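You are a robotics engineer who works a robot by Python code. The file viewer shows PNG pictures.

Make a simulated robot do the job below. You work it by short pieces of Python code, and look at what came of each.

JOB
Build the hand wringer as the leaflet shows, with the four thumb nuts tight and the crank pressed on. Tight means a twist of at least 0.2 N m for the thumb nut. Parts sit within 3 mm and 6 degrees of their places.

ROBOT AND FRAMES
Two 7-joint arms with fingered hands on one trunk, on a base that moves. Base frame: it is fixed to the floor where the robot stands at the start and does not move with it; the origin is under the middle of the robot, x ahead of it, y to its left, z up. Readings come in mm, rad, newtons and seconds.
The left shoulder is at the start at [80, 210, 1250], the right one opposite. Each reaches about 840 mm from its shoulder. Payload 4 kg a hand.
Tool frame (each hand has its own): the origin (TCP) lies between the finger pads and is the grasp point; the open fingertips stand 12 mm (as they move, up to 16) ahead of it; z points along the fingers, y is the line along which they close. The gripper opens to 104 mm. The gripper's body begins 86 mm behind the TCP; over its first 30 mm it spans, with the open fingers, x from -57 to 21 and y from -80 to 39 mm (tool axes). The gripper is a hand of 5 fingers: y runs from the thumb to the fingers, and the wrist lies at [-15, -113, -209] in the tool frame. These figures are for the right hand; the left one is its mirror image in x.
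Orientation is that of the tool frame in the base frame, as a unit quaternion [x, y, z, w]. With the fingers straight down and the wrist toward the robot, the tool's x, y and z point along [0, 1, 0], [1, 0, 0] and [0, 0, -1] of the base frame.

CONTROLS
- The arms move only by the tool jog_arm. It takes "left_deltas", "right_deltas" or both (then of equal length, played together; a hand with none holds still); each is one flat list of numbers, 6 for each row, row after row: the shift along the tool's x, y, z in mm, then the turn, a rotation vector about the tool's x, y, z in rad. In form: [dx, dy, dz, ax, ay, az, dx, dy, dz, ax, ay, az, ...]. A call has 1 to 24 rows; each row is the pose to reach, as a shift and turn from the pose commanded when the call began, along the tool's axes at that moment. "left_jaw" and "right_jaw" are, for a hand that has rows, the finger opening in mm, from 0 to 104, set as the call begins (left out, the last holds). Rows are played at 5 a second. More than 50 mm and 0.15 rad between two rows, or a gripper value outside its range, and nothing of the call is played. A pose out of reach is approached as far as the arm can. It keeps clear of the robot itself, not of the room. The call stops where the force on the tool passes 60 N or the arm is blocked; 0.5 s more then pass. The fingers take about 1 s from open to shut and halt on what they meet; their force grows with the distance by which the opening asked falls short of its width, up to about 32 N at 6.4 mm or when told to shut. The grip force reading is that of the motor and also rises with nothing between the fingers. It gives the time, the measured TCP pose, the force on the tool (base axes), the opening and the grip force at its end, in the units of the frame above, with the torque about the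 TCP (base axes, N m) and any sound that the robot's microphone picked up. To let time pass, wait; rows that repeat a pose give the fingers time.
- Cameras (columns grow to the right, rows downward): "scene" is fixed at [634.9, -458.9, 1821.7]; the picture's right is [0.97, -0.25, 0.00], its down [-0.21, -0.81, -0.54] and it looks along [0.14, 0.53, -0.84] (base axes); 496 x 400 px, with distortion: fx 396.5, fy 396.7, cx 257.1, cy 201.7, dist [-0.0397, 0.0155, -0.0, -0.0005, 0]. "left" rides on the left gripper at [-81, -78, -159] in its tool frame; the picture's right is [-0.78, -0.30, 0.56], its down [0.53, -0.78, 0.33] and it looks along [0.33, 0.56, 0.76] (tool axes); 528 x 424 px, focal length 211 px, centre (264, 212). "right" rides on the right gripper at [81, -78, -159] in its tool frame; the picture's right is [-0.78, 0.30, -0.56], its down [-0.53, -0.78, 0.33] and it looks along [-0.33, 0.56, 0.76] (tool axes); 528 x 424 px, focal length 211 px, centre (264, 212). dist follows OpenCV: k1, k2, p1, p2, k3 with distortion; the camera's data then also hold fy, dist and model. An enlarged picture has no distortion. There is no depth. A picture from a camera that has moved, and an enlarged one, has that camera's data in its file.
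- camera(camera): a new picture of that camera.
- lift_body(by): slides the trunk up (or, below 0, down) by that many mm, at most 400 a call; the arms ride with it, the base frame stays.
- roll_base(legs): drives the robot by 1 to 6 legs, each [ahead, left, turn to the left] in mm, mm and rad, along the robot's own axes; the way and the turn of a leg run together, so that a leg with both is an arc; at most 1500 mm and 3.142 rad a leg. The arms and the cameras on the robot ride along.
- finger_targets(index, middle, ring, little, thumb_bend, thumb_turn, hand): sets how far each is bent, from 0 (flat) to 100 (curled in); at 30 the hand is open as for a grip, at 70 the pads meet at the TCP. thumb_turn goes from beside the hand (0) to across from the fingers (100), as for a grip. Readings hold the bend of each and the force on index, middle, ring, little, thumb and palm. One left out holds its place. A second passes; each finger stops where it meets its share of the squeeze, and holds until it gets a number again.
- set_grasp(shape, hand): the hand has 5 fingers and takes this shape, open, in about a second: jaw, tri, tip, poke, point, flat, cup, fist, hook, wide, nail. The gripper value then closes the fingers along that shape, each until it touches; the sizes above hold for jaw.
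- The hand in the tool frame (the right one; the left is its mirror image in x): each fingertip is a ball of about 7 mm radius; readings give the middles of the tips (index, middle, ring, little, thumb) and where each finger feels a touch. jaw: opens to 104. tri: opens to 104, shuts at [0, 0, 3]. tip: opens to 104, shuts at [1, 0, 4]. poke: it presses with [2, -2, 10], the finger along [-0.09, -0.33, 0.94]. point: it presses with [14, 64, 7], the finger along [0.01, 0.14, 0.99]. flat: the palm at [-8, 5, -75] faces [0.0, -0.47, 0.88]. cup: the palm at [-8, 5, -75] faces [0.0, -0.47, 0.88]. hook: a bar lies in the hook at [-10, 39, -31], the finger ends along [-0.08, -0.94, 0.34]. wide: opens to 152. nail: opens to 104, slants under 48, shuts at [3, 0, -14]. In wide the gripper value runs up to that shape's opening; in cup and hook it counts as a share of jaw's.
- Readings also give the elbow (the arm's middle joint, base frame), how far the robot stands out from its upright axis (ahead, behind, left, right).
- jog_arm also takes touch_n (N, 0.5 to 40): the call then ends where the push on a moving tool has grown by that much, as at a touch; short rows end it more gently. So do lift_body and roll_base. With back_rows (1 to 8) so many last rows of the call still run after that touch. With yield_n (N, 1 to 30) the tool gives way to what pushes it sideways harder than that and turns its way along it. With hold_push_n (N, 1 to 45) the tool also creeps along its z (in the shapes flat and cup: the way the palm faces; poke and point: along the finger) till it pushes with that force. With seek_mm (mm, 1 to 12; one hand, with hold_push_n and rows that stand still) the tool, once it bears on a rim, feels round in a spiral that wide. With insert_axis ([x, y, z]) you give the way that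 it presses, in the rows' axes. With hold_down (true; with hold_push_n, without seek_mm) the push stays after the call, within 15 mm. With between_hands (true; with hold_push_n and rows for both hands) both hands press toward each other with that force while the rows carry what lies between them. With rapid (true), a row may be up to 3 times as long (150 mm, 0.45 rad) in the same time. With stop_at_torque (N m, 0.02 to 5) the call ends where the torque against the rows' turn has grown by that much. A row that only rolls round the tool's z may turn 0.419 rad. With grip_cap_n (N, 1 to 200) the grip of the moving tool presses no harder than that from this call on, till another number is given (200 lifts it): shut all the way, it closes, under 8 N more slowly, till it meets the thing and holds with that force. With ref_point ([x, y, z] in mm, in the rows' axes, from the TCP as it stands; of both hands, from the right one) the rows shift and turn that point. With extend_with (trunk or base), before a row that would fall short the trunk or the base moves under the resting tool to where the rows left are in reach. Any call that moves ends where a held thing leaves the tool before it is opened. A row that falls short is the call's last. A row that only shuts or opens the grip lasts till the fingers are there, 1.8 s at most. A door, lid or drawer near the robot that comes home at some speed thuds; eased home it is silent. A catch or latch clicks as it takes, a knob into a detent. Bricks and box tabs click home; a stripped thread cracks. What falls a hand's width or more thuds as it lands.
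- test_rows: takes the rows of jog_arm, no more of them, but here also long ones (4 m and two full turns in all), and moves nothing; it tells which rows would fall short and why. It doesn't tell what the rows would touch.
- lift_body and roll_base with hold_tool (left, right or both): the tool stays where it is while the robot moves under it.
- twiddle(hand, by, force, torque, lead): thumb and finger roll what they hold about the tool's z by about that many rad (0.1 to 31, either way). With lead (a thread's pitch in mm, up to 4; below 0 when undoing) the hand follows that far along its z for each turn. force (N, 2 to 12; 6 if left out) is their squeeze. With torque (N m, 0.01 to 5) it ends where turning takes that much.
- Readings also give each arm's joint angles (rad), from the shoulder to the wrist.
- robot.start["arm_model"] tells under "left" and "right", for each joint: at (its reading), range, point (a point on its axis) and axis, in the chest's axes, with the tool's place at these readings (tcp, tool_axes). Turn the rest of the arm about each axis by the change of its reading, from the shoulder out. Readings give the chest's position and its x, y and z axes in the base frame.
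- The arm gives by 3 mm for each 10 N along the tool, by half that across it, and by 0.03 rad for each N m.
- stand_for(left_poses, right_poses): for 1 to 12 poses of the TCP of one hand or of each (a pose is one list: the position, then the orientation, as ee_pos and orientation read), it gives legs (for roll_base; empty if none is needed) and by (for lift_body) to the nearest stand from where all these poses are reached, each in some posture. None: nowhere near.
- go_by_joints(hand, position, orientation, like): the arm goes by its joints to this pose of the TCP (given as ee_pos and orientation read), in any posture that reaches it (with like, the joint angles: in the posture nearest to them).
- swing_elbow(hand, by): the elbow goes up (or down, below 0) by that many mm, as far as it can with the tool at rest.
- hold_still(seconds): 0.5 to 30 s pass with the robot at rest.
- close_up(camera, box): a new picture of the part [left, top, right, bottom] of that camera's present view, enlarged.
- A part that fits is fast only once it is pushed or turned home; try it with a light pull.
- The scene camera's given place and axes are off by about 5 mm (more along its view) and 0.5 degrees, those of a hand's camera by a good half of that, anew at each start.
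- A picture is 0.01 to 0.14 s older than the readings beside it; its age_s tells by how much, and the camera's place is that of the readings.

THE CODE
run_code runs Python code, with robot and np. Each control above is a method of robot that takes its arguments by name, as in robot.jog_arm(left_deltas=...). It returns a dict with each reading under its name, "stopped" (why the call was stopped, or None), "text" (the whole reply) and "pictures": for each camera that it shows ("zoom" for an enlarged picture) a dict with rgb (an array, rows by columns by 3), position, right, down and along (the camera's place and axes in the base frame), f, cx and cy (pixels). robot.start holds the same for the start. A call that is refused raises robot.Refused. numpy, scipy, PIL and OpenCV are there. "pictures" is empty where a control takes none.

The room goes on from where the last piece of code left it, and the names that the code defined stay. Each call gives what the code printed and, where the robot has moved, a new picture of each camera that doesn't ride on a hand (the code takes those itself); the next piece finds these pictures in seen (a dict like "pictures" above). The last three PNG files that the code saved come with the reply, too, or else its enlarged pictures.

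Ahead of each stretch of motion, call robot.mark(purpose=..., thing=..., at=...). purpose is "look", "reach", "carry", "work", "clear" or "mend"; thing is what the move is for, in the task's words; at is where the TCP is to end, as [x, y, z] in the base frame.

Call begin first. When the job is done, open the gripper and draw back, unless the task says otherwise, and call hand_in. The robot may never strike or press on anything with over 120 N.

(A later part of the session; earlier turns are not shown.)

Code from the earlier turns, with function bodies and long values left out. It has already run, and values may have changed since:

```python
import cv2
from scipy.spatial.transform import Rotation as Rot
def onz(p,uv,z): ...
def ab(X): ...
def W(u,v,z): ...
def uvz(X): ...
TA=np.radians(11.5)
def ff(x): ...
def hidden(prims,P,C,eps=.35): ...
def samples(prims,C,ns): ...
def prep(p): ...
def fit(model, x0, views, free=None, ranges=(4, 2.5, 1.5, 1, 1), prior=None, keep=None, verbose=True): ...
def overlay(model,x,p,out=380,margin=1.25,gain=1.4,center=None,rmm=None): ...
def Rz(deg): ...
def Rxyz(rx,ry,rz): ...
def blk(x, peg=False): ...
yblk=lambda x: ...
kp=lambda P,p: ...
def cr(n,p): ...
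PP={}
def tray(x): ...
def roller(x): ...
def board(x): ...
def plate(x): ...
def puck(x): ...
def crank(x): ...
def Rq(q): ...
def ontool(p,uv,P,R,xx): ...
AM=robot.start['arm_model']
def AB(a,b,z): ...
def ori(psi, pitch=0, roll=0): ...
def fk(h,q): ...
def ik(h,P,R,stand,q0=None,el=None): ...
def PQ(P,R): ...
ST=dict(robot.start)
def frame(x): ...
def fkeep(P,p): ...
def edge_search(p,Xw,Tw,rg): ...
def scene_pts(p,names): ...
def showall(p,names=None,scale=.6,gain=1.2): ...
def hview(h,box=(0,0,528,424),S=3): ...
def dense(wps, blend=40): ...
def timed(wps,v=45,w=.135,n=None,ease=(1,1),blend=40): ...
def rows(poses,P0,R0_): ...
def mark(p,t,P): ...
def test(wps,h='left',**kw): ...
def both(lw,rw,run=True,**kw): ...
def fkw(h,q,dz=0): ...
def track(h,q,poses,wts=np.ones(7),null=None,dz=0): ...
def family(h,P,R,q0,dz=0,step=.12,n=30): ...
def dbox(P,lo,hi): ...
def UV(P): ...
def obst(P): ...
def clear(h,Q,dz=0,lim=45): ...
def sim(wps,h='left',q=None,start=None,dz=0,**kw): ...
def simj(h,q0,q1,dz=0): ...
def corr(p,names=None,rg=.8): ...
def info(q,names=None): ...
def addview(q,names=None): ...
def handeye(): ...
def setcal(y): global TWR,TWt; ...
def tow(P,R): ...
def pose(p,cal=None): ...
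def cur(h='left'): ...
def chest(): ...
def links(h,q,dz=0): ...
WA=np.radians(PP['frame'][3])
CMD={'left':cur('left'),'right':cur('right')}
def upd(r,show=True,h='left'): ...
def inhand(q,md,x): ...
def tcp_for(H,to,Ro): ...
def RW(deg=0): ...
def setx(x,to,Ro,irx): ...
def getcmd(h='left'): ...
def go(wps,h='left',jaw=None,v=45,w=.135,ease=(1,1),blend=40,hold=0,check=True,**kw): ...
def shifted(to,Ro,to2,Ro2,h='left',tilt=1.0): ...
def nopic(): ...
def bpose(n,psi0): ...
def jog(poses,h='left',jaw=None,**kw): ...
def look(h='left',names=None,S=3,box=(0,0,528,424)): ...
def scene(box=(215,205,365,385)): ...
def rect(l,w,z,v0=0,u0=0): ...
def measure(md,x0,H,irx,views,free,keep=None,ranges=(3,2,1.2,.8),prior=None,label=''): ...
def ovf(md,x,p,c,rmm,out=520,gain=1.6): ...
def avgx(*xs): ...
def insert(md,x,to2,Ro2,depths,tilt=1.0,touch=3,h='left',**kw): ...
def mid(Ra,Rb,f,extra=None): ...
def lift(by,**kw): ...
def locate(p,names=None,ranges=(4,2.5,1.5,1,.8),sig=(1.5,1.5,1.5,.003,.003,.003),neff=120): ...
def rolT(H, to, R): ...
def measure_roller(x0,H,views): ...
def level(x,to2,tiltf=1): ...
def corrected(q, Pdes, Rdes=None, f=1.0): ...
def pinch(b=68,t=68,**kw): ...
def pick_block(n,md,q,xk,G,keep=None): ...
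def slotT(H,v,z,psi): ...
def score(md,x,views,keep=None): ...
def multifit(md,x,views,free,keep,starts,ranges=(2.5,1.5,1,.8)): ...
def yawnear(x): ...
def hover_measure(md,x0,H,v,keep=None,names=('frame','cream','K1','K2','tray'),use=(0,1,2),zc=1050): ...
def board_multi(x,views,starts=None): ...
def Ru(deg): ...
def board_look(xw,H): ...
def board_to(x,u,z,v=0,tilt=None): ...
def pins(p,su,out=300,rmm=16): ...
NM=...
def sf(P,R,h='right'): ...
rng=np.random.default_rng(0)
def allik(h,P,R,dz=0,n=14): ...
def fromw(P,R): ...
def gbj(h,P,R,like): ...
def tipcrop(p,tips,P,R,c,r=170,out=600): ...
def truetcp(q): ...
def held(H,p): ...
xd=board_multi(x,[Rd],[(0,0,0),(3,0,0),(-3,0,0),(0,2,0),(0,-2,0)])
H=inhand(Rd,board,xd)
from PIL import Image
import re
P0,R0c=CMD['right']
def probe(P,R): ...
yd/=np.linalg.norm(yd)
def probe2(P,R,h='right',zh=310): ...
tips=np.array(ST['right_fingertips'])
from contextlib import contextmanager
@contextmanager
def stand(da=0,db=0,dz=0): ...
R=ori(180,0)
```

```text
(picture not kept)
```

```python
Hd0=(H[0].copy(),H[1].copy())
P,R=CMD['right'];to,Ro=P+R@H[0],R@H[1]
print('board now',ab(to),Rot.from_matrix(Ro).as_euler('xyz',degrees=True))
Rob=Rz(np.degrees(TA)+90)@Rot.from_euler('x',7.5,degrees=True).as_matrix()
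Pt,Rt=tcp_for(H,AB(50,-428,272),Rob)
print(ab(Pt),Rot.from_matrix(ori(180).T@Rt).as_rotvec()*57.3)
Q=sim([(Pt,Rt)],h='right');print(np.round(Q[-1],2))
mark('mend','front board',Pt)
r=go([(Pt,Rt)],h='right',v=12,w=.11)
print(ST['right_touch'],ST['right_fingertips'],ST['right_bend'])
vR=hview('right',(0,0,528,424),3)
x=setx(xd,*held(H,vR),(7,8));x=board_multi(x,[vR],[(0,0,0),(2,0,0),(-2,0,0),(0,2,0),(0,-2,0)])
Hn=inhand(vR,board,x);print(Hn[0],Rot.from_matrix(Hn[1]@Hd0[1].T).as_rotvec()*57.3)
Image.fromarray(vR['rgb']).save('a.png')
```

```text
board now [  24.6  -390.6   287.67] [ 9.34 -2.75 30.97]
[  39.22 -427.17  277.58] [ 0.35  2.75 -0.12]
  right clear: {} mg 0.19(j7,row 11) end 0.19 el [ -10. -491.  724.]
[-0.66 -0.57  0.1   1.16  0.36 -1.2  -2.81]
  right clear: {} mg 0.19(j7,row 13) end 0.19 el [ -10. -491.  724.]
t 217.9 | ab [  39.  -427.2  277.7] uvz [-679.1 -175.1  277.7] F [-0.4, -0.3, -0.3] w 28.1 ff [2.2, 2.4, 0.0, 0.0, 5.1, 0.0] el [ -14. -490.  726.]
   meas-cmd [-0.22 -0.09  0.08] mrad [3.2 2.7 0.4]
[[6.8, 7.9, 5.2], [-11.0, 7.6, 6.1], None, None, [-6.0, -30.8, 10.3]] [[6.3, 13.3, 5.6], [-10.7, 12.6, 5.1], [-27.4, 35.3, 0.3], [-42.2, 42.7, -11.5], [-1.2, -29.8, 3.1]] [64.0, 64.0, 48.0, 45.0, 56.0, 100.0]
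   [0.66] ab [  46.33 -426.71  272.57] uvz [-671.79 -174.11  272.57] yaw 101.66 [ 7.62 -0.35]
   [0.66] ab [  46.33 -426.71  272.59] uvz [-671.79 -174.11  272.59] yaw 101.67 [ 7.6  -0.35]
[  0.55 -10.51   6.04] [ 0.05 -0.17 -0.13]
at 218 s; pictures: scene, a.png
```

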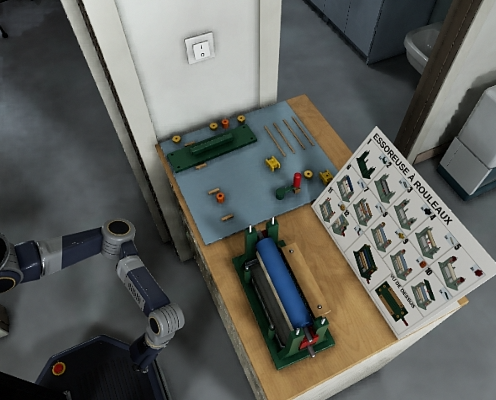

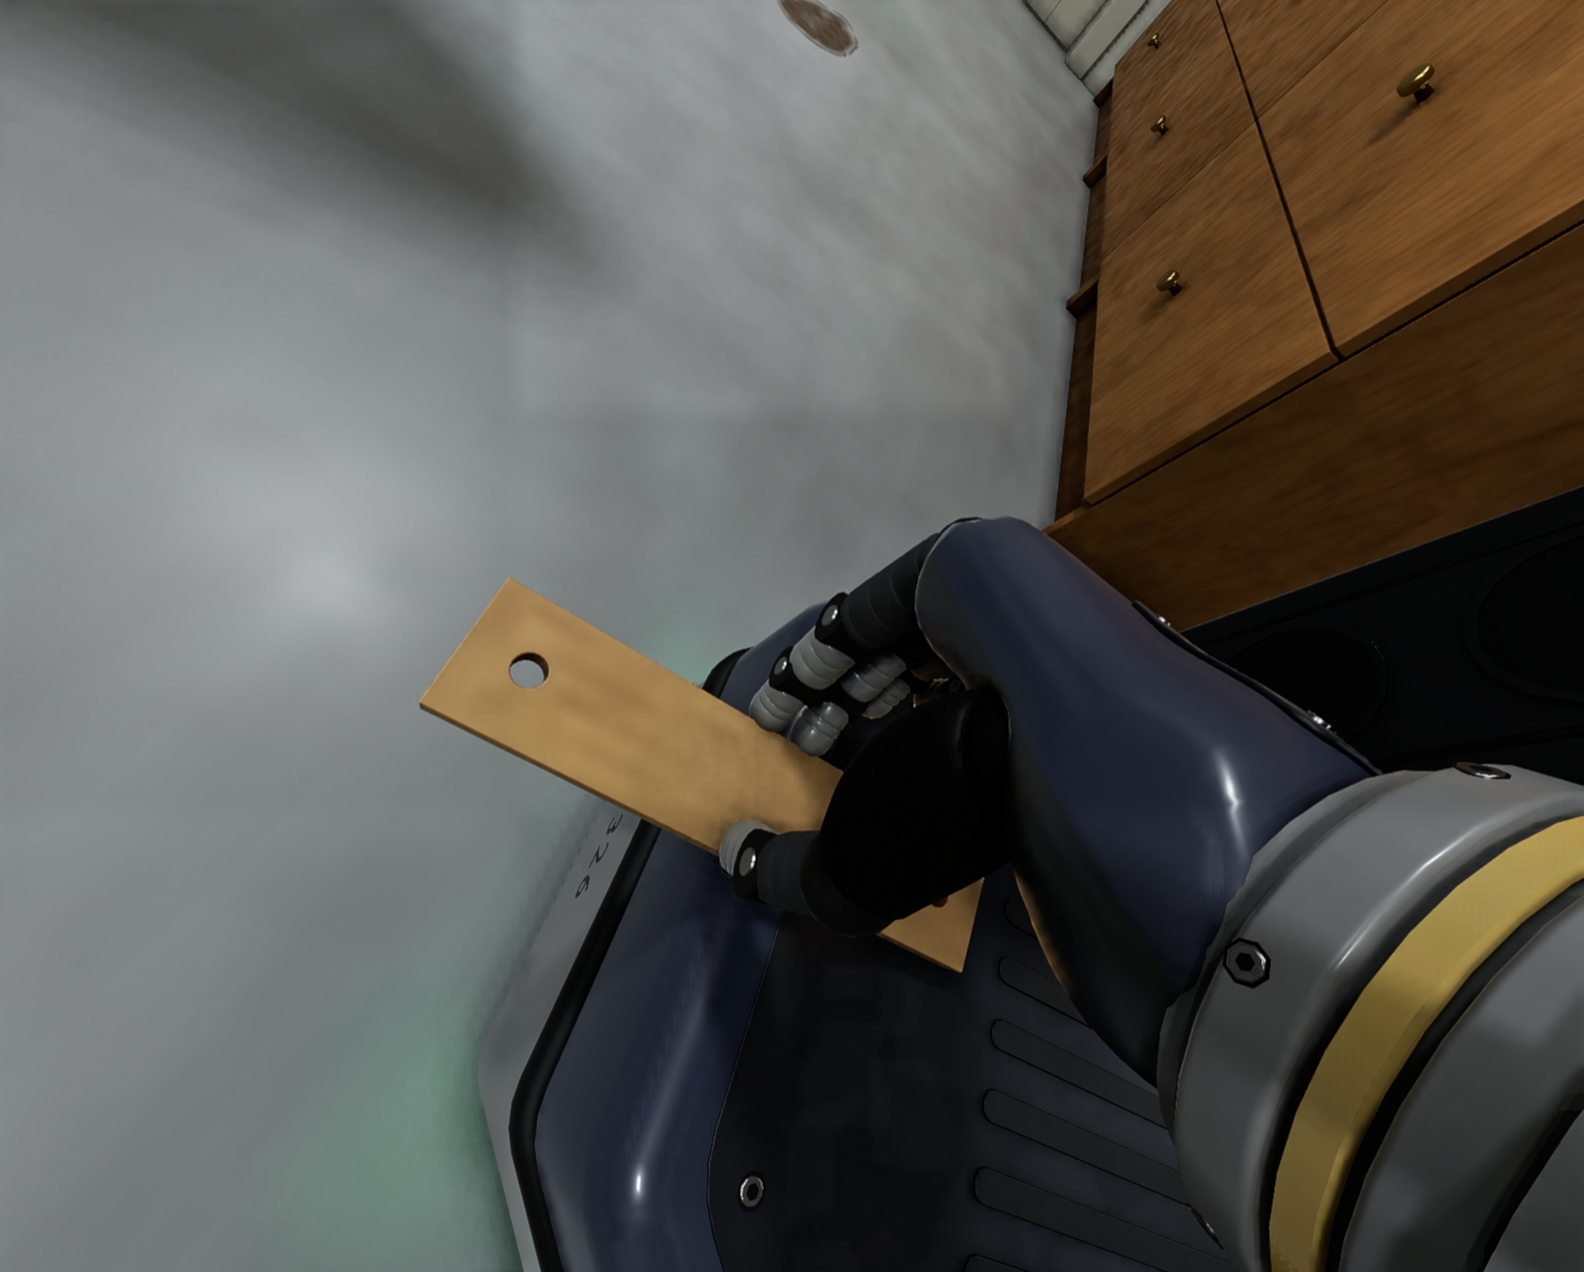

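```python
H=Hn;xd=x.copy()
mark('mend','front board',CMD['right'][0]+[0,0,400])
r=upd(robot.lift_body(by=400),h='right');CMD['right']=getcmd('right');CMD['left']=getcmd('left')
print(ST['chest position'],ST['trunk travel left (down, up)'],ST['right_touch'],ST['right_fingertips'])
vR2=hview('right',(0,0,528,424),3)
x=setx(xd,*held(H,vR2),(7,8));x=board_multi(x,[vR2],[(0,0,0)])
Hn=inhand(vR2,board,x);print(Hn[0],Rot.from_matrix(Hn[1]@Hd0[1].T).as_rotvec()*57.3)
print('left',ab(cur('left')[0]),ST['left_joint angles'])
LP=(AB(690,65,1030),ori(-45,30))
with stand(260,0,0):
    for q,el,mg in allik('left',*LP,n=20):
        print('   ',np.round(q,2).tolist(),np.round(el),round(mg,2),end=' ');clear('left',q[None])
Image.fromarray(cv2.resize(vR2['rgb'],None,fx=.6,fy=.6)).save('a.png')
```

```text
t 223.2 | ab [  40.7 -428.3  676.1] uvz [-677.3 -176.   676.1] F [0.4, 0.4, -0.7] w 28.1 ff [2.3, 2.3, 0.0, 0.0, 5.0, 0.0] el [ -12. -491. 1125.]
[86.3, -162.0, 1366.2] [-745.0, 95.0] [[6.2, 8.7, 5.7], [-10.4, 8.4, 5.7], None, None, [-5.5, -30.7, 10.4]] [[6.3, 13.3, 5.6], [-10.7, 12.6, 5.1], [-27.4, 35.3, 0.3], [-42.2, 42.7, -11.5], [-1.2, -29.8, 3.1]]
   [0.63] ab [  48.21 -428.75  669.8 ] uvz [-669.79 -176.03  669.8 ] yaw 101.66 [ 7.49 -0.42]
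[  0.69 -10.55   6.09] [ 0.06 -0.3  -0.16]
left [ 375.18 -206.62 1038.45] [0.075, 1.108, -1.415, 1.457, 1.574, -1.752, -1.73]
    [-0.41, -0.19, 1.13, 1.87, -1.81, 1.55, 1.82] [ 328.   43. 1070.] 0.46   left clear: {} mg 0.46(j6,row 0) end 0.46 el [ 328.   44. 1070.]
    [-1.04, 0.18, 2.03, 1.87, 1.04, -1.88, -1.46] [ 412.  -30. 1069.] 0.13   left clear: {} mg 0.13(j6,row 0) end 0.13 el [ 411.  -29. 1069.]
    [0.37, -0.08, 0.46, 1.87, 1.22, -1.69, -1.36] [ 360.   11. 1065.] 0.32   left clear: {} mg 0.32(j6,row 0) end 0.32 el [ 360.   11. 1065.]
    [0.17, -0.09, 0.64, 1.87, -1.91, 1.67, 1.78] [ 355.   15. 1065.] 0.34   left clear: {} mg 0.34(j6,row 0) end 0.34 el [ 355.   15. 1065.]
    [-0.75, -0.46, 1.24, 1.87, 1.53, -1.27, -1.28] [ 282.  114. 1096.] 0.69   left clear: {} mg 0.69(j4,row 0) end 0.69 el [ 281.  115. 1097.]
    [-0.82, -0.55, 1.23, 1.87, -1.54, 1.17, 1.86] [ 270.  140. 1110.] 0.6   left clear: {} mg 0.60(j2,row 0) end 0.60 el [ 270.  141. 1111.]
    [-0.25, -0.14, 1.01, 1.87, 1.29, -1.6, -1.34] [ 340.   31. 1067.] 0.4   left clear: {} mg 0.40(j6,row 0) end 0.40 el [ 340.   31. 1067.]
at 223 s; pictures: scene, a.png
```

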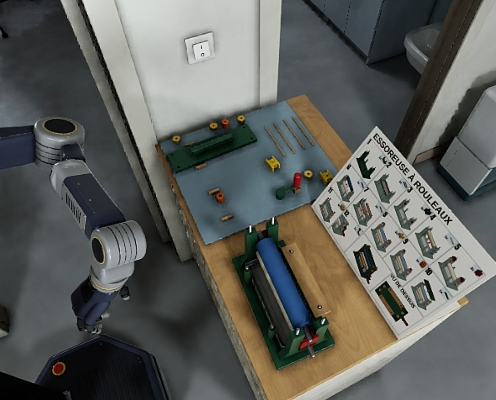

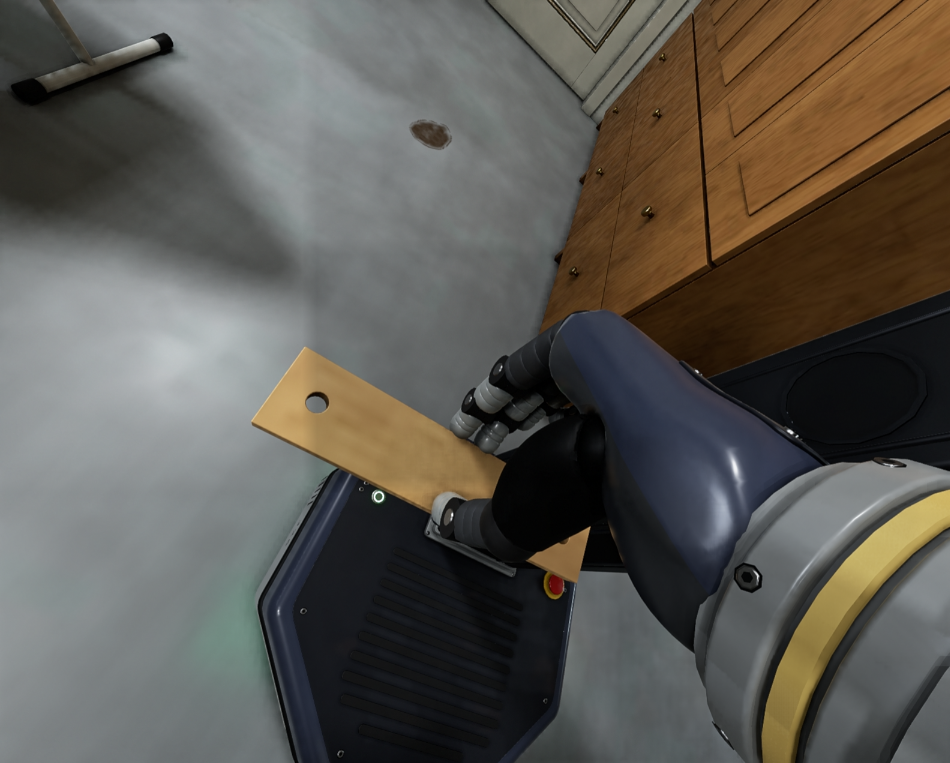

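```python
hd=ST['robot x, y, heading'][2];fw=np.array([np.cos(hd),np.sin(hd),0])*260
PR=W(-92,0,1012)-fw;RR=ori(176.4,-10)
rw=[(AB(210,-425,745),ori(179,-3),80),(AB(345,-365,900),ori(177.5,-8),80),(PR,RR)]
Qr=sim(rw,h='right');print(np.round(Qr[::3],2));print(np.round(Qr[-1],2))
PL=AB(690,65,1040)-fw
lw=[(AB(400,-60,1040),ori(-115,10),80),(PL,ori(-45,30))]
Ql=sim(lw,h='left');print(np.round(Ql[::3],2),np.round(Ql[-1],2))
with stand(260,0,0): clear('left',Ql[-1:]);clear('right',Qr[-1:])
n=24
pr=timed([CMD['right']]+rw,n=n);pl=timed([CMD['left']]+lw,n=n)
a=dict(left_deltas=rows(pl,*CMD['left']),right_deltas=rows(pr,*CMD['right']))
t=robot.test_rows(**a)['text'];print([l for l in t.split('\n') if 'fingertips' not in l])
print(max(np.linalg.norm(pr[i+1][0]-pr[i][0]) for i in range(n-1)),max(Rot.from_matrix(pl[i+1][1]@pl[i][1].T).magnitude() for i in range(n-1)))
Qr=track('right',ST['right_joint angles'],pr);Ql=track('left',ST['left_joint angles'],pl)
def armarm(Ql,Qr):
    out=[]
    for ql,qr in zip(Ql,Qr):
        A=links('left',ql);B=links('right',qr);pl_=fkw('left',ql);pr_=fkw('right',qr)
        A['hand']=(np.array([pl_[0],pl_[0]+pl_[1]@[10,20,-60]]),65);B['hand']=(np.array([pr_[0],pr_[0]+pr_[1]@[-10,20,-60],pr_[0]+pr_[1]@[-60,0,0]]),65)
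        out.append(min((np.linalg.norm(a_[0][:,None]-b_[0][None],axis=2).min()-a_[1]-b_[1]) for a_ in A.values() for b_ in B.values()))
    return np.round(out)
print(armarm(Ql,Qr));nopic()
```

```text
right clear: {} mg -0.65(j1,row 14) end -0.65 el [ 333. -556. 1216.]
   SHORT 14.495546866620483
[[-0.66 -0.57  0.14  1.2   0.36 -1.25 -2.83]
 [-0.74 -0.45  0.4   1.35  0.35 -1.53 -2.92]
 [-0.8  -0.25  0.62  1.51  0.25 -1.86 -2.96]
 [-1.86 -0.25  1.53  1.66  0.47 -2.11 -2.68]
 [-2.41 -0.68  1.72  1.75  1.11 -2.07 -2.1 ]]
[-2.51 -1.06  1.52  1.73  1.51 -1.78 -1.91]
  left clear: {} mg 0.00(j1,row 19) end 0.00 el [ 132.  -10. 1066.]
[[ 0.11  1.1  -1.41  1.47  1.58 -1.75 -1.71]
 [ 0.39  1.   -1.39  1.57  1.6  -1.71 -1.58]
 [ 0.7   0.89 -1.39  1.65  1.61 -1.67 -1.46]
 [ 1.01  0.79 -1.39  1.69  1.62 -1.64 -1.36]
 [ 1.4   0.63 -1.43  1.78  1.56 -1.58 -1.33]
 [ 1.82  0.46 -1.53  1.84  1.49 -1.54 -1.3 ]
 [ 1.84 -0.05 -1.    1.89  1.15 -1.83 -1.38]] [ 1.87 -0.11 -0.95  1.9   1.13 -1.82 -1.38]
  left clear: {} mg 0.00(j1,row 0) end 0.00 el [ 392.  -12. 1066.]
  right clear: {} mg -0.65(j1,row 0) end -0.65 el [ 593. -558. 1216.]
['right hand would fall short: row 17, 18, 19, 20, 21, 22, 23, 24 (row 17: joint 1, 6 at its end (1 is at the shoulder); short by 24.0 mm and 0.0 rad; the last pose is in reach with the trunk moved by -150.0 mm; with extend_with the robot looks for a place from which the rows are in reach)']
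24.41954436964632 0.11175467999195701
[215. 210. 205. 202. 201. 202. 204. 206. 209. 212. 214. 216. 219. 224. 228. 221. 215. 209. 200. 190. 181. 175. 173. 171.]
at 223 s; pictures: scene, x.png
```

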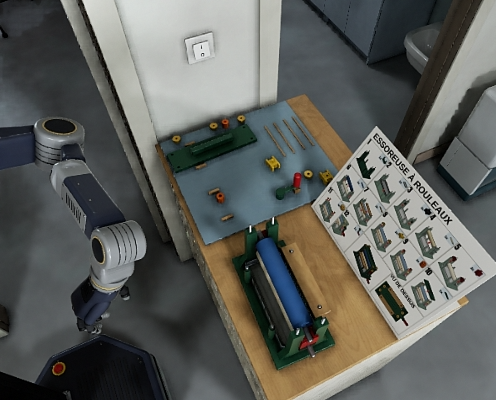

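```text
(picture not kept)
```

```python
qr0=np.array(ST['right_joint angles']);ql0=np.array(ST['left_joint angles'])
sols=[s for s in allik('right',PR,RR,n=30)]
for q,el,mg in sols: print(np.round(q,2).tolist(),np.round(el),round(mg,2))
q1=[q for q,el,mg in sols if q[1]>0 and q[2]<0 and q[5]<0][0]
fam=family('right',PR,RR,q1)
for q,el,mg in fam[::4]:
    if mg>0: print(np.round(q,2).tolist(),np.round(el),round(mg,2))
Q=simj('right',qr0,q1)
print([round(float(np.degrees(np.arccos(-fkw('right',q)[1][2,2]))),0) for q in Q])
ql1=np.array([-0.25,-0.14,1.01,1.87,1.29,-1.6,-1.34])
Q2=simj('left',ql0,ql1)
print(armarm(Q2,[qr0]*11),armarm([ql1]*11,Q))
nopic()
```

```text
[0.58, 1.3, -1.81, 1.73, 1.71, -1.54, -1.92] [ 365. -561. 1287.] 0.47
[0.55, 1.39, -1.89, 1.73, -1.35, 1.45, 1.2] [ 374. -558. 1315.] 0.56
[-1.18, 1.48, 1.96, 1.73, -1.65, -1.61, 2.64] [ 232. -102. 1343.] 0.36
[-1.15, 1.54, 2.02, 1.73, 1.44, 1.55, -0.5] [ 240. -104. 1362.] 0.46
[0.62, 0.98, -1.55, 1.73, 1.43, -1.87, -1.92] [ 323. -546. 1194.] 0.14
[0.6, 1.24, -1.76, 1.73, 1.65, -1.61, -1.91] [ 357. -562. 1267.] 0.4
[0.52, 1.49, -1.97, 1.73, 1.88, -1.35, -1.96] [ 383. -551. 1344.] 0.6
[0.4, 1.7, -2.18, 1.73, 2.13, -1.13, -2.07] [ 398. -517. 1412.] 0.38
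[0.25, 1.87, -2.4, 1.73, 2.4, -0.96, -2.24] [ 403. -470. 1464.] 0.16
  right clear: {} mg 0.18(j7,row 0) end 0.47 el [ 364. -561. 1285.]
   tcp [(40, -426, 672), (195, -157, 741), (326, -31, 886), (383, -28, 993), (395, -117, 1018), (375, -287, 1011)]
[3.0, 11.0, 23.0, 33.0, 40.0, 44.0, 44.0, 39.0, 31.0, 20.0, 10.0]
  left clear: {} mg 0.26(j6,row 0) end 0.41 el [  80.   33. 1067.]
   tcp [(375, -205, 1037), (362, -285, 1108), (400, -288, 1161), (455, -220, 1155), (478, -95, 1096), (431, 68, 1030)]
[218. 202. 185. 178. 195. 230. 277. 310. 310. 310. 310.] [310. 284. 214. 128.  24. -44. -60. -37.   8.  78. 171.]
at 223 s; pictures: x.png
```

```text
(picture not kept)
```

```python
from scipy.optimize import minimize
rgR=np.array(AM['right']['range'])
def pathcost(qm,q0=qr0,q1_=q1,verbose=False):
    Q=np.r_[q0+np.linspace(0,1,7)[:,None]*(qm-q0),qm+np.linspace(0,1,9)[1:,None]*(q1_-qm)]
    F=[fkw('right',q) for q in Q];A=ab(np.array([f[0] for f in F]))
    tilt=np.degrees(np.arccos(np.clip([-f[1][2,2] for f in F],-1,1)))
    rot=sum(Rot.from_matrix(F[i+1][1]@F[i][1].T).magnitude() for i in range(len(F)-1))
    L=np.linalg.norm(np.diff(A,axis=0),axis=1).sum()
    mg=np.minimum(Q-rgR[:,0],rgR[:,1]-Q).min(1)
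    if verbose: print(np.round(A).astype(int).tolist(),np.round(tilt),np.round(mg,2),L,rot)
    return L/100+rot*2+(np.maximum(tilt-15,0)**2).sum()/300+(np.maximum(A[:,1]+280,0)**2).sum()/3000+(np.maximum(.15-mg,0)**2).sum()*300+(np.maximum(A[:,0]-480,0)**2).sum()/1000
best=None
for s in range(6):
    q=qr0+(q1-qr0)*rng.random(7)
    o=minimize(pathcost,q,method='Powell',options=dict(maxfev=900,xtol=1e-2,ftol=1e-3))
    print(round(o.fun,2),np.round(o.x,2))
    if best is None or o.fun<best.fun: best=o
qm=best.x;pathcost(qm,verbose=True);nopic()
```

```text
10.08 [ 0.73 -0.17 -1.13  1.17 -0.05 -1.86 -2.6 ]
10.08 [ 0.74 -0.19 -1.14  1.18 -0.07 -1.86 -2.6 ]
10.08 [ 0.71 -0.16 -1.15  1.17 -0.04 -1.86 -2.58]
10.09 [ 0.75 -0.16 -1.17  1.18 -0.05 -1.86 -2.58]
10.08 [ 0.7  -0.16 -1.14  1.17 -0.03 -1.86 -2.57]
10.08 [ 0.7  -0.16 -1.14  1.18 -0.03 -1.86 -2.57]
[[40, -426, 672], [28, -358, 683], [41, -305, 697], [73, -272, 712], [114, -261, 728], [158, -272, 744], [198, -302, 763], [275, -304, 776], [338, -299, 802], [385, -290, 837], [414, -280, 876], [424, -272, 914], [418, -269, 949], [401, -274, 981], [375, -287, 1011]] [ 3.  4.  6.  7.  7. 10. 16. 13. 14. 16. 19. 19. 18. 15. 10.] [0.18 0.23 0.27 0.31 0.35 0.25 0.15 0.19 0.23 0.27 0.31 0.35 0.39 0.43 0.47] 731.0897978677111 1.1895798784550422
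at 223 s; pictures: x.png
```

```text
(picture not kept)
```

```python
for nm,uv in dict(f1=(655,345),f2=(835,565),f3=(965,440)).items(): pass
def boardpts(P,R,H):
    to,Ro=P+R@H[0],R@H[1];g=np.array([[a_,b_,c_] for a_ in np.linspace(-93,93,9) for b_ in(-20,20) for c_ in(0,-9.7)]);return g@Ro.T+to
def pathcost(qm,q0=qr0,q1_=q1,verbose=False):
    Q=np.r_[q0+np.linspace(0,1,7)[:,None]*(qm-q0),qm+np.linspace(0,1,9)[1:,None]*(q1_-qm)]
    F=[fkw('right',q) for q in Q];A=ab(np.array([f[0] for f in F]))
    tilt=np.degrees(np.arccos(np.clip([-f[1][2,2] for f in F],-1,1)))
    rot=sum(Rot.from_matrix(F[i+1][1]@F[i][1].T).magnitude() for i in range(len(F)-1))
    L=np.linalg.norm(np.diff(A,axis=0),axis=1).sum()
    mg=np.minimum(Q-rgR[:,0],rgR[:,1]-Q).min(1)
    cl=np.array([dbox(ab(boardpts(f[0],f[1],H)),(-130,-265,0),(150,-80,1400)).min() for f in F])
    if verbose: print(np.round(A).astype(int).tolist(),np.round(tilt),np.round(mg,2),L,rot,np.round(cl))
    return L/100+rot*2+(np.maximum(tilt-15,0)**2).sum()/300+(np.maximum(A[:,1]+280,0)**2).sum()/3000+(np.maximum(.15-mg,0)**2).sum()*300+(np.maximum(A[:,0]-470,0)**2).sum()/1000+(np.maximum(65-cl,0)**2).sum()/100
best=None
for s in range(6):
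    q=qr0+(q1-qr0)*rng.random(7)
    o=minimize(pathcost,q,method='Powell',options=dict(maxfev=1200,xtol=1e-2,ftol=1e-3))
    print(round(o.fun,2),np.round(o.x,2))
    if best is None or o.fun<best.fun: best=o
qm=best.x;pathcost(qm,verbose=True)
for nm,uv in dict(f1=(425/.6,535/.6),f2=(515/.6,574/.6)).items(): print(nm,ab(onz(vR2,np.array(uv),255)))
nopic()
```

```text
31.58 [ 1.19  0.63 -0.26  2.45  0.94 -1.89  0.16]
62.69 [ 1.23  0.86 -1.48  0.98  0.85 -1.86 -2.85]
19.7 [ 0.3  -0.35 -0.39  0.99 -0.52 -1.81 -2.86]
60.69 [ 1.36  0.64 -1.4   1.29  0.63 -1.87 -2.84]
60.49 [ 1.53  0.56 -1.54  1.39  0.52 -1.87 -2.86]
19.74 [ 0.35 -0.41 -0.36  1.12 -0.54 -1.83 -2.86]
[[40, -426, 672], [24, -421, 678], [17, -419, 686], [19, -419, 697], [27, -424, 710], [40, -434, 728], [57, -447, 749], [197, -405, 737], [324, -360, 763], [420, -315, 815], [475, -273, 877], [489, -243, 931], [470, -233, 969], [428, -248, 993], [375, -287, 1011]] [ 3.  7. 12. 17. 23. 30. 37. 24. 18. 21. 27. 29. 27. 20. 10.] [0.18 0.18 0.17 0.16 0.16 0.15 0.14 0.23 0.26 0.3  0.33 0.37 0.4  0.43 0.47] 830.8833061225508 2.283566688684911 [ 69.  63.  61.  63.  70.  83. 102.  64. 174. 267. 317. 331. 312. 271. 218.]
f1 [  -4.37 -262.63  255.  ]
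f2 [-10.25 -80.96 255.  ]
at 223 s; pictures: x.png
```

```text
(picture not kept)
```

```python
def pathcost(qm,q0=qr0,q1_=q1,verbose=False):
    Q=np.r_[q0+np.linspace(0,1,7)[:,None]*(qm-q0),qm+np.linspace(0,1,9)[1:,None]*(q1_-qm)]
    F=[fkw('right',q) for q in Q];A=ab(np.array([f[0] for f in F]))
    tilt=np.degrees(np.arccos(np.clip([-f[1][2,2] for f in F],-1,1)))
    rot=sum(Rot.from_matrix(F[i+1][1]@F[i][1].T).magnitude() for i in range(len(F)-1))
    L=np.linalg.norm(np.diff(A,axis=0),axis=1).sum()
    mg=np.minimum(Q-rgR[:,0],rgR[:,1]-Q).min(1)
    Bp=[ab(boardpts(f[0],f[1],H)) for f in F]
    cl=np.array([min(dbox(b_,(-190,-262,0),(-10,-82,1400)).min(),dbox(b_,(-190,-330,980),(180,-15,1500)).min()) for b_ in Bp])
    if verbose: print(np.round(A).astype(int).tolist(),np.round(tilt),np.round(mg,2),L,rot,np.round(cl));return Q
    return L/100+rot*2+(np.maximum(tilt-15,0)**2).sum()/300+(np.maximum(A[:,1]+280,0)**2).sum()/3000+(np.maximum(.15-mg,0)**2).sum()*300+(np.maximum(A[:,0]-470,0)**2).sum()/1000+(np.maximum(70-cl,0)**2).sum()/100
best=None
for s in range(4):
    q=np.array([0.7,-0.16,-1.14,1.17,-0.03,-1.86,-2.57])+rng.normal(0,.2,7)*(s>0)
    o=minimize(pathcost,q,method='Powell',options=dict(maxfev=1200,xtol=1e-2,ftol=1e-3))
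    print(round(o.fun,2),np.round(o.x,2))
    if best is None or o.fun<best.fun: best=o
qm=best.x;Qp=pathcost(qm,verbose=True)
print(armarm([ql1]*len(Qp),Qp));clear('right',Qp)
print('left now vs seg1',armarm([ql0]*7,Qp[:7]))
nopic()
```

```text
11.71 [ 0.65  0.15 -0.97  1.21  0.3  -1.87 -2.49]
11.76 [ 0.73  0.08 -1.    1.31  0.24 -1.87 -2.43]
11.71 [ 0.64  0.15 -1.    1.23  0.29 -1.87 -2.45]
11.78 [ 0.55  0.22 -0.93  1.12  0.35 -1.87 -2.49]
[[40, -426, 672], [62, -337, 682], [110, -277, 700], [171, -250, 721], [234, -256, 744], [289, -293, 769], [326, -354, 795], [384, -340, 825], [426, -321, 859], [450, -301, 894], [457, -283, 926], [450, -271, 954], [432, -268, 976], [406, -273, 994], [375, -287, 1011]] [ 3.  2.  4.  4.  2.  6. 14. 14. 17. 20. 21. 21. 19. 15. 10.] [0.18 0.24 0.31 0.37 0.36 0.25 0.14 0.18 0.22 0.26 0.3  0.34 0.39 0.43 0.47] 794.0109713200907 1.30562798152818 [ 82.  66. 110. 166. 228. 231. 230. 246. 261. 269. 269. 259. 241. 215. 184.]
[310. 305. 272. 262. 238. 244. 276. 272. 243. 209. 180. 160. 150. 154. 171.]
  right clear: {} mg 0.14(j6,row 6) end 0.47 el [ 364. -561. 1285.]
left now vs seg1 [218. 160.  96.  36. -11. -17.  17.]
at 223 s; pictures: x.png
```

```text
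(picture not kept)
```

```python
PL=AB(690,65,1035)-fw
mark('mend','front board',PL)
gbj('left',PL,ori(-45,30),ql1)
Pm,Rm=fkw('right',qm)[:2]
print(armarm([np.array(ST['left_joint angles'])]*len(Qp),Qp).min())
mark('mend','front board',PR)
r=gbj('right',Pm,Rm,qm)
print(ST['right_touch'],ST['right_grip_width'],r['stopped'])
vR2=hview('right',(0,0,528,424),3)
x=setx(xd,*held(H,vR2),(7,8));x=board_multi(x,[vR2],[(0,0,0)])
Hn=inhand(vR2,board,x);print(Hn[0],Rot.from_matrix(Hn[1]@Hd0[1].T).as_rotvec()*57.3)
Q=simj('right',ST['right_joint angles'],q1);print(armarm([np.array(ST['left_joint angles'])]*len(Q),Q).min())
Image.fromarray(cv2.resize(vR2['rgb'],None,fx=.6,fy=.6)).save('a.png')
```

```text
t 228.2 | ab [ 430.2   66.8 1034.4] uvz [-319.7  342.6 1034.4] F [0.5, -1.3, 0.3] w 38.7 ff [0.1, 0.1, 0.0, 0.1, 0.0, 0.1] el [  79.   28. 1073.]
[-0.195, -0.127, 0.963, 1.871, 1.283, -1.616, -1.342]
149.0
t 231.8 | ab [ 324.9 -354.   798.6] uvz [-398.3  -84.   798.6] F [-0.6, -0.3, -0.2] w 28.1 ff [2.3, 2.3, 0.0, 0.0, 4.8, 0.0] el [ 144. -420. 1070.]
[0.658, 0.15, -1.019, 1.225, 0.293, -1.854, -2.45]
[[6.3, 8.4, 5.8], [-10.8, 7.5, 5.6], None, None, [-6.7, -31.5, 11.2]] 28.1 None
   [0.65] ab [ 332.56 -356.63  793.9 ] uvz [-390.54  -86.17  793.9 ] yaw 84.5 [2.01 9.3 ]
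[ -0.4  -10.31   6.48] [-0.31 -0.14 -0.64]
  right clear: {} mg 0.15(j6,row 0) end 0.47 el [ 365. -560. 1290.]
   tcp [(327, -353, 797), (411, -328, 847), (453, -297, 903), (453, -274, 952), (423, -269, 987), (376, -286, 1016)]
150.0
at 232 s; pictures: scene, a.png
```

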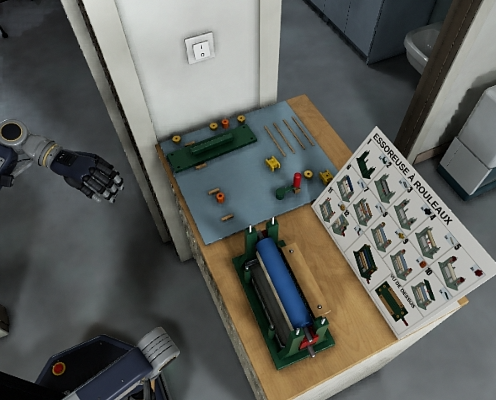

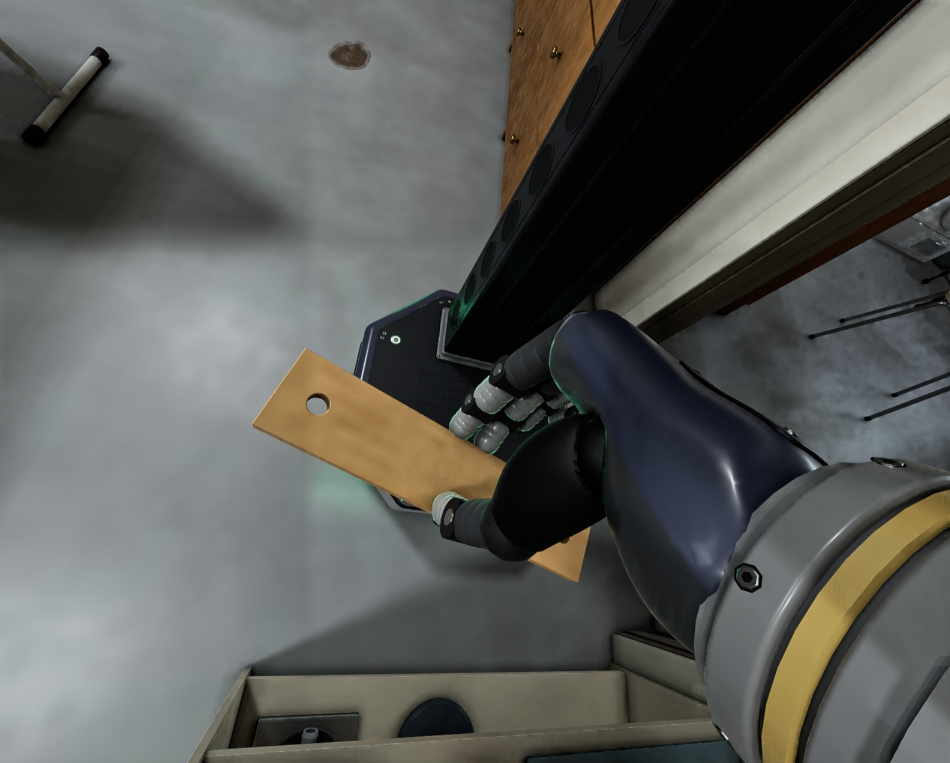

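```python
H=Hn
print(ab(CMD['right'][0]),Rot.from_matrix(ori(176.4).T@CMD['right'][1]).as_rotvec()*57.3)
rw=[(AB(400,-335,880),ori(172,-10),80),(PR,RR)]
Qr=sim(rw,h='right',v=22,w=.08);print(np.round(Qr[::2],2))
ps=timed([CMD['right']]+rw,v=22,w=.08);print(len(ps))
print(robot.test_rows(right_deltas=rows(ps,*CMD['right']))['text'].split('\n')[0])
nopic()
```

```text
[ 325.84 -353.82  798.77] [ 4.8  12.93 13.67]
  right clear: {} mg 0.01(j6,row 8) end 0.01 el [ 301. -526. 1160.]
[[ 0.67  0.15 -1.02  1.25  0.29 -1.88 -2.47]
 [ 0.64  0.2  -1.01  1.32  0.36 -1.93 -2.51]
 [ 0.62  0.26 -1.    1.41  0.44 -1.99 -2.55]
 [ 0.76  0.48 -1.35  1.5   0.79 -1.96 -2.37]
 [ 0.71  0.59 -1.38  1.58  0.95 -2.   -2.23]
 [ 0.67  0.73 -1.43  1.67  1.15 -1.99 -2.07]
 [ 0.62  0.82 -1.44  1.72  1.27 -1.99 -1.98]]
14
every row is in reach
at 232 s; pictures: scene, x.png
```

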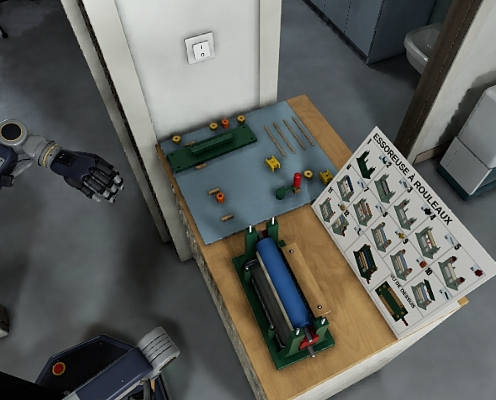

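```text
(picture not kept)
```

```python
mark('mend','front board',PR)
r=go(rw,h='right',v=22,w=.08)
print(ST['right_joint angles'],ST['right_touch'],ST['right_grip_width'],r['stopped'])
vR2=hview('right',(0,0,528,424),3)
x=setx(xd,*held(H,vR2),(7,8));x=board_multi(x,[vR2],[(0,0,0)])
Hn=inhand(vR2,board,x);print(Hn[0],Rot.from_matrix(Hn[1]@Hd0[1].T).as_rotvec()*57.3)
def framedist(X):
    U=UV(X);Ua=np.abs(U);Ua[...,2]=U[...,2]
    d={'upright':dbox(Ua,(13,117,0),(41,133,1029)).min(),'stud':dbox(Ua,(25,122,0),(31,128,1058)).min(),'pin':dbox(Ua,(54,71,0),(62,79,958)).min()}
    d['blue']=(np.hypot(np.hypot(U[...,0],U[...,2]-985.5),np.maximum(Ua[...,1]-108,0))-22).min()
    return {k:round(float(v),1) for k,v in d.items()}
Bp=boardpts(*cur('right'),Hn)
for s in (200,230,260,275): print(s,uvz((Bp+fw*s/260).mean(0)),framedist(Bp+fw*s/260))
for s in (130,260):
    with stand(s,0,0): clear('left',np.array([ST['left_joint angles']]));clear('right',np.array([ST['right_joint angles']]))
Image.fromarray(cv2.resize(vR2['rgb'],None,fx=.6,fy=.6)).save('a.png')
```

```text
right clear: {} mg 0.00(j6,row 8) end 0.01 el [ 301. -526. 1160.]
t 235.1 | ab [ 376.5 -287.2 1010.6] uvz [-351.1  -14.1 1010.6] F [0.2, 0.6, -0.2] w 28.0 ff [2.2, 2.3, 0.1, 0.0, 4.9, 0.0] el [ 298. -528. 1163.]
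   meas-cmd [ 0.38  0.86 -1.37] mrad [-0.5 -0.1 -1. ]
[0.609, 0.826, -1.428, 1.724, 1.281, -1.995, -1.962] [[5.5, 8.2, 5.7], [-10.7, 8.2, 6.1], None, None, [-6.8, -31.7, 10.9]] 28.0 None
   [0.57] ab [ 385.93 -285.74 1007.1 ] uvz [-341.74  -12.06 1007.1 ] yaw 98.95 [-1.58 -2.61]
[ -0.08 -10.7    5.98] [-0.5  -0.03 -0.77]
200 [-139.69   -2.34 1001.75] {'upright': 80.1, 'stud': 91.1, 'pin': 67.0, 'blue': 96.1}
230 [-109.74   -0.63 1001.75] {'upright': 52.7, 'stud': 63.9, 'pin': 44.9, 'blue': 66.3}
260 [ -79.79    1.09 1001.75] {'upright': 30.3, 'stud': 40.8, 'pin': 36.4, 'blue': 36.5}
275 [ -64.81    1.95 1001.75] {'upright': 22.3, 'stud': 30.7, 'pin': 38.0, 'blue': 21.7}
  left clear: {} mg 0.39(j6,row 0) end 0.39 el [ 214.   29. 1068.]
  right clear: {} mg 0.01(j6,row 0) end 0.01 el [ 431. -528. 1158.]
  left clear: {} mg 0.39(j6,row 0) end 0.39 el [ 344.   28. 1068.]
  right clear: {} mg 0.01(j6,row 0) end 0.01 el [ 561. -528. 1158.]
at 235 s; pictures: scene, a.png
```

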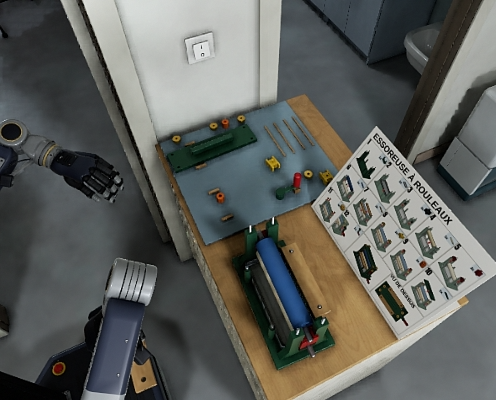

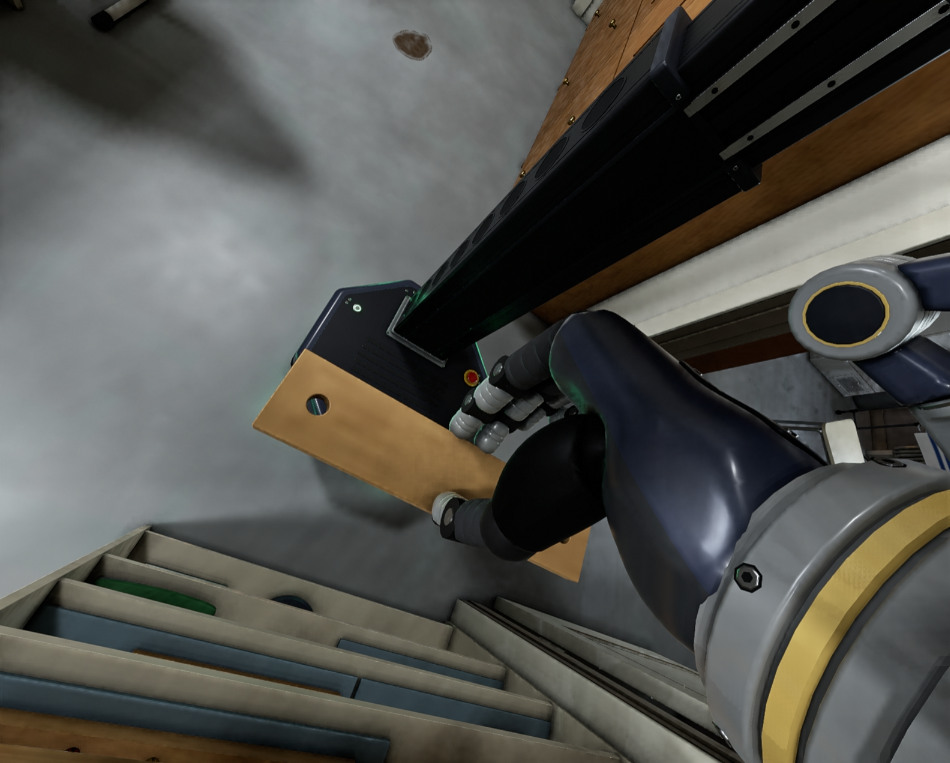

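```python
H=Hn
mark('carry','front board',CMD['right'][0]+fw*257/260)
r=upd(robot.roll_base(legs=[[257,0,0]]),h='right');CMD['right']=getcmd('right');CMD['left']=getcmd('left')
print(ST['robot x, y, heading'],ab(tow(np.r_[ST['robot x, y, heading'][:2],0],np.eye(3))[0]),ST['right_touch'])
def board_look2(xw,H):
    Rr=look('right',NM,S=4);L=look('left',NM,6,(264,0,528,212));Sx=scene()
    x=setx(xw,*held(H,Rr),(7,8));print(' predicted',uvz(x[:3]),x[3]-np.degrees(WA),x[7:9])
    x=board_multi(x,[Rr,L],[(0,0,0),(2,0,0),(-2,0,0),(0,2,0),(0,-2,0)]);_,Ro,to=board(x)
    print(' holes (bottom)',[uvz(to+Ro@[s*75,0,-9.7]) for s in(1,-1)])
    return x,[Rr,L,Sx]
xb,V=board_look2(xd,H)
PP['bA']=xb
Image.fromarray(showall(V[0],NM+['bA'],.55)).save('a.png');Image.fromarray(showall(V[1],NM+['bA'],.7)).save('b.png');PP.pop('bA');
```

```text
t 237.7 | ab [ 637.1 -289.1 1011.9] uvz [ -90.9    0.4 1011.9] F [-0.3, -0.1, 0.3] w 28.0 ff [2.2, 2.3, 0.0, 0.1, 4.7, 0.0] el [ 559. -527. 1166.]
[342.2, -107.4, 0.201] [ 315.75 -170.39   -1.4 ] [[5.8, 8.4, 5.7], [-11.1, 8.4, 6.2], None, None, [-7.1, -32.2, 11.3]]
  locate right n 795 inl 0.33   true-meas [-2.7   2.31 -1.7 ] [ -5.9 -13.5  -1.6]
  locate left n 1334 inl 0.39   true-meas [ 2.21  1.24 -0.65] [-0.6 -2.5 -2.1]
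 predicted [ -81.62    3.13 1006.25] 91.14221188839264 [-2.29 -2.22]
   [0.6  0.22] ab [ 646.49 -286.95 1006.51] uvz [ -81.61    3.13 1006.51] yaw 99.12 [-1.81 -2.38]
   [0.59 0.21] ab [ 646.5  -286.96 1006.54] uvz [ -81.61    3.12 1006.54] yaw 99.14 [-1.65 -2.38]
 holes (bottom) [array([-82.93,  78.45, 999.94]), array([-79.71, -71.38, 993.7 ])]
at 238 s; pictures: scene, a.png, b.png
```

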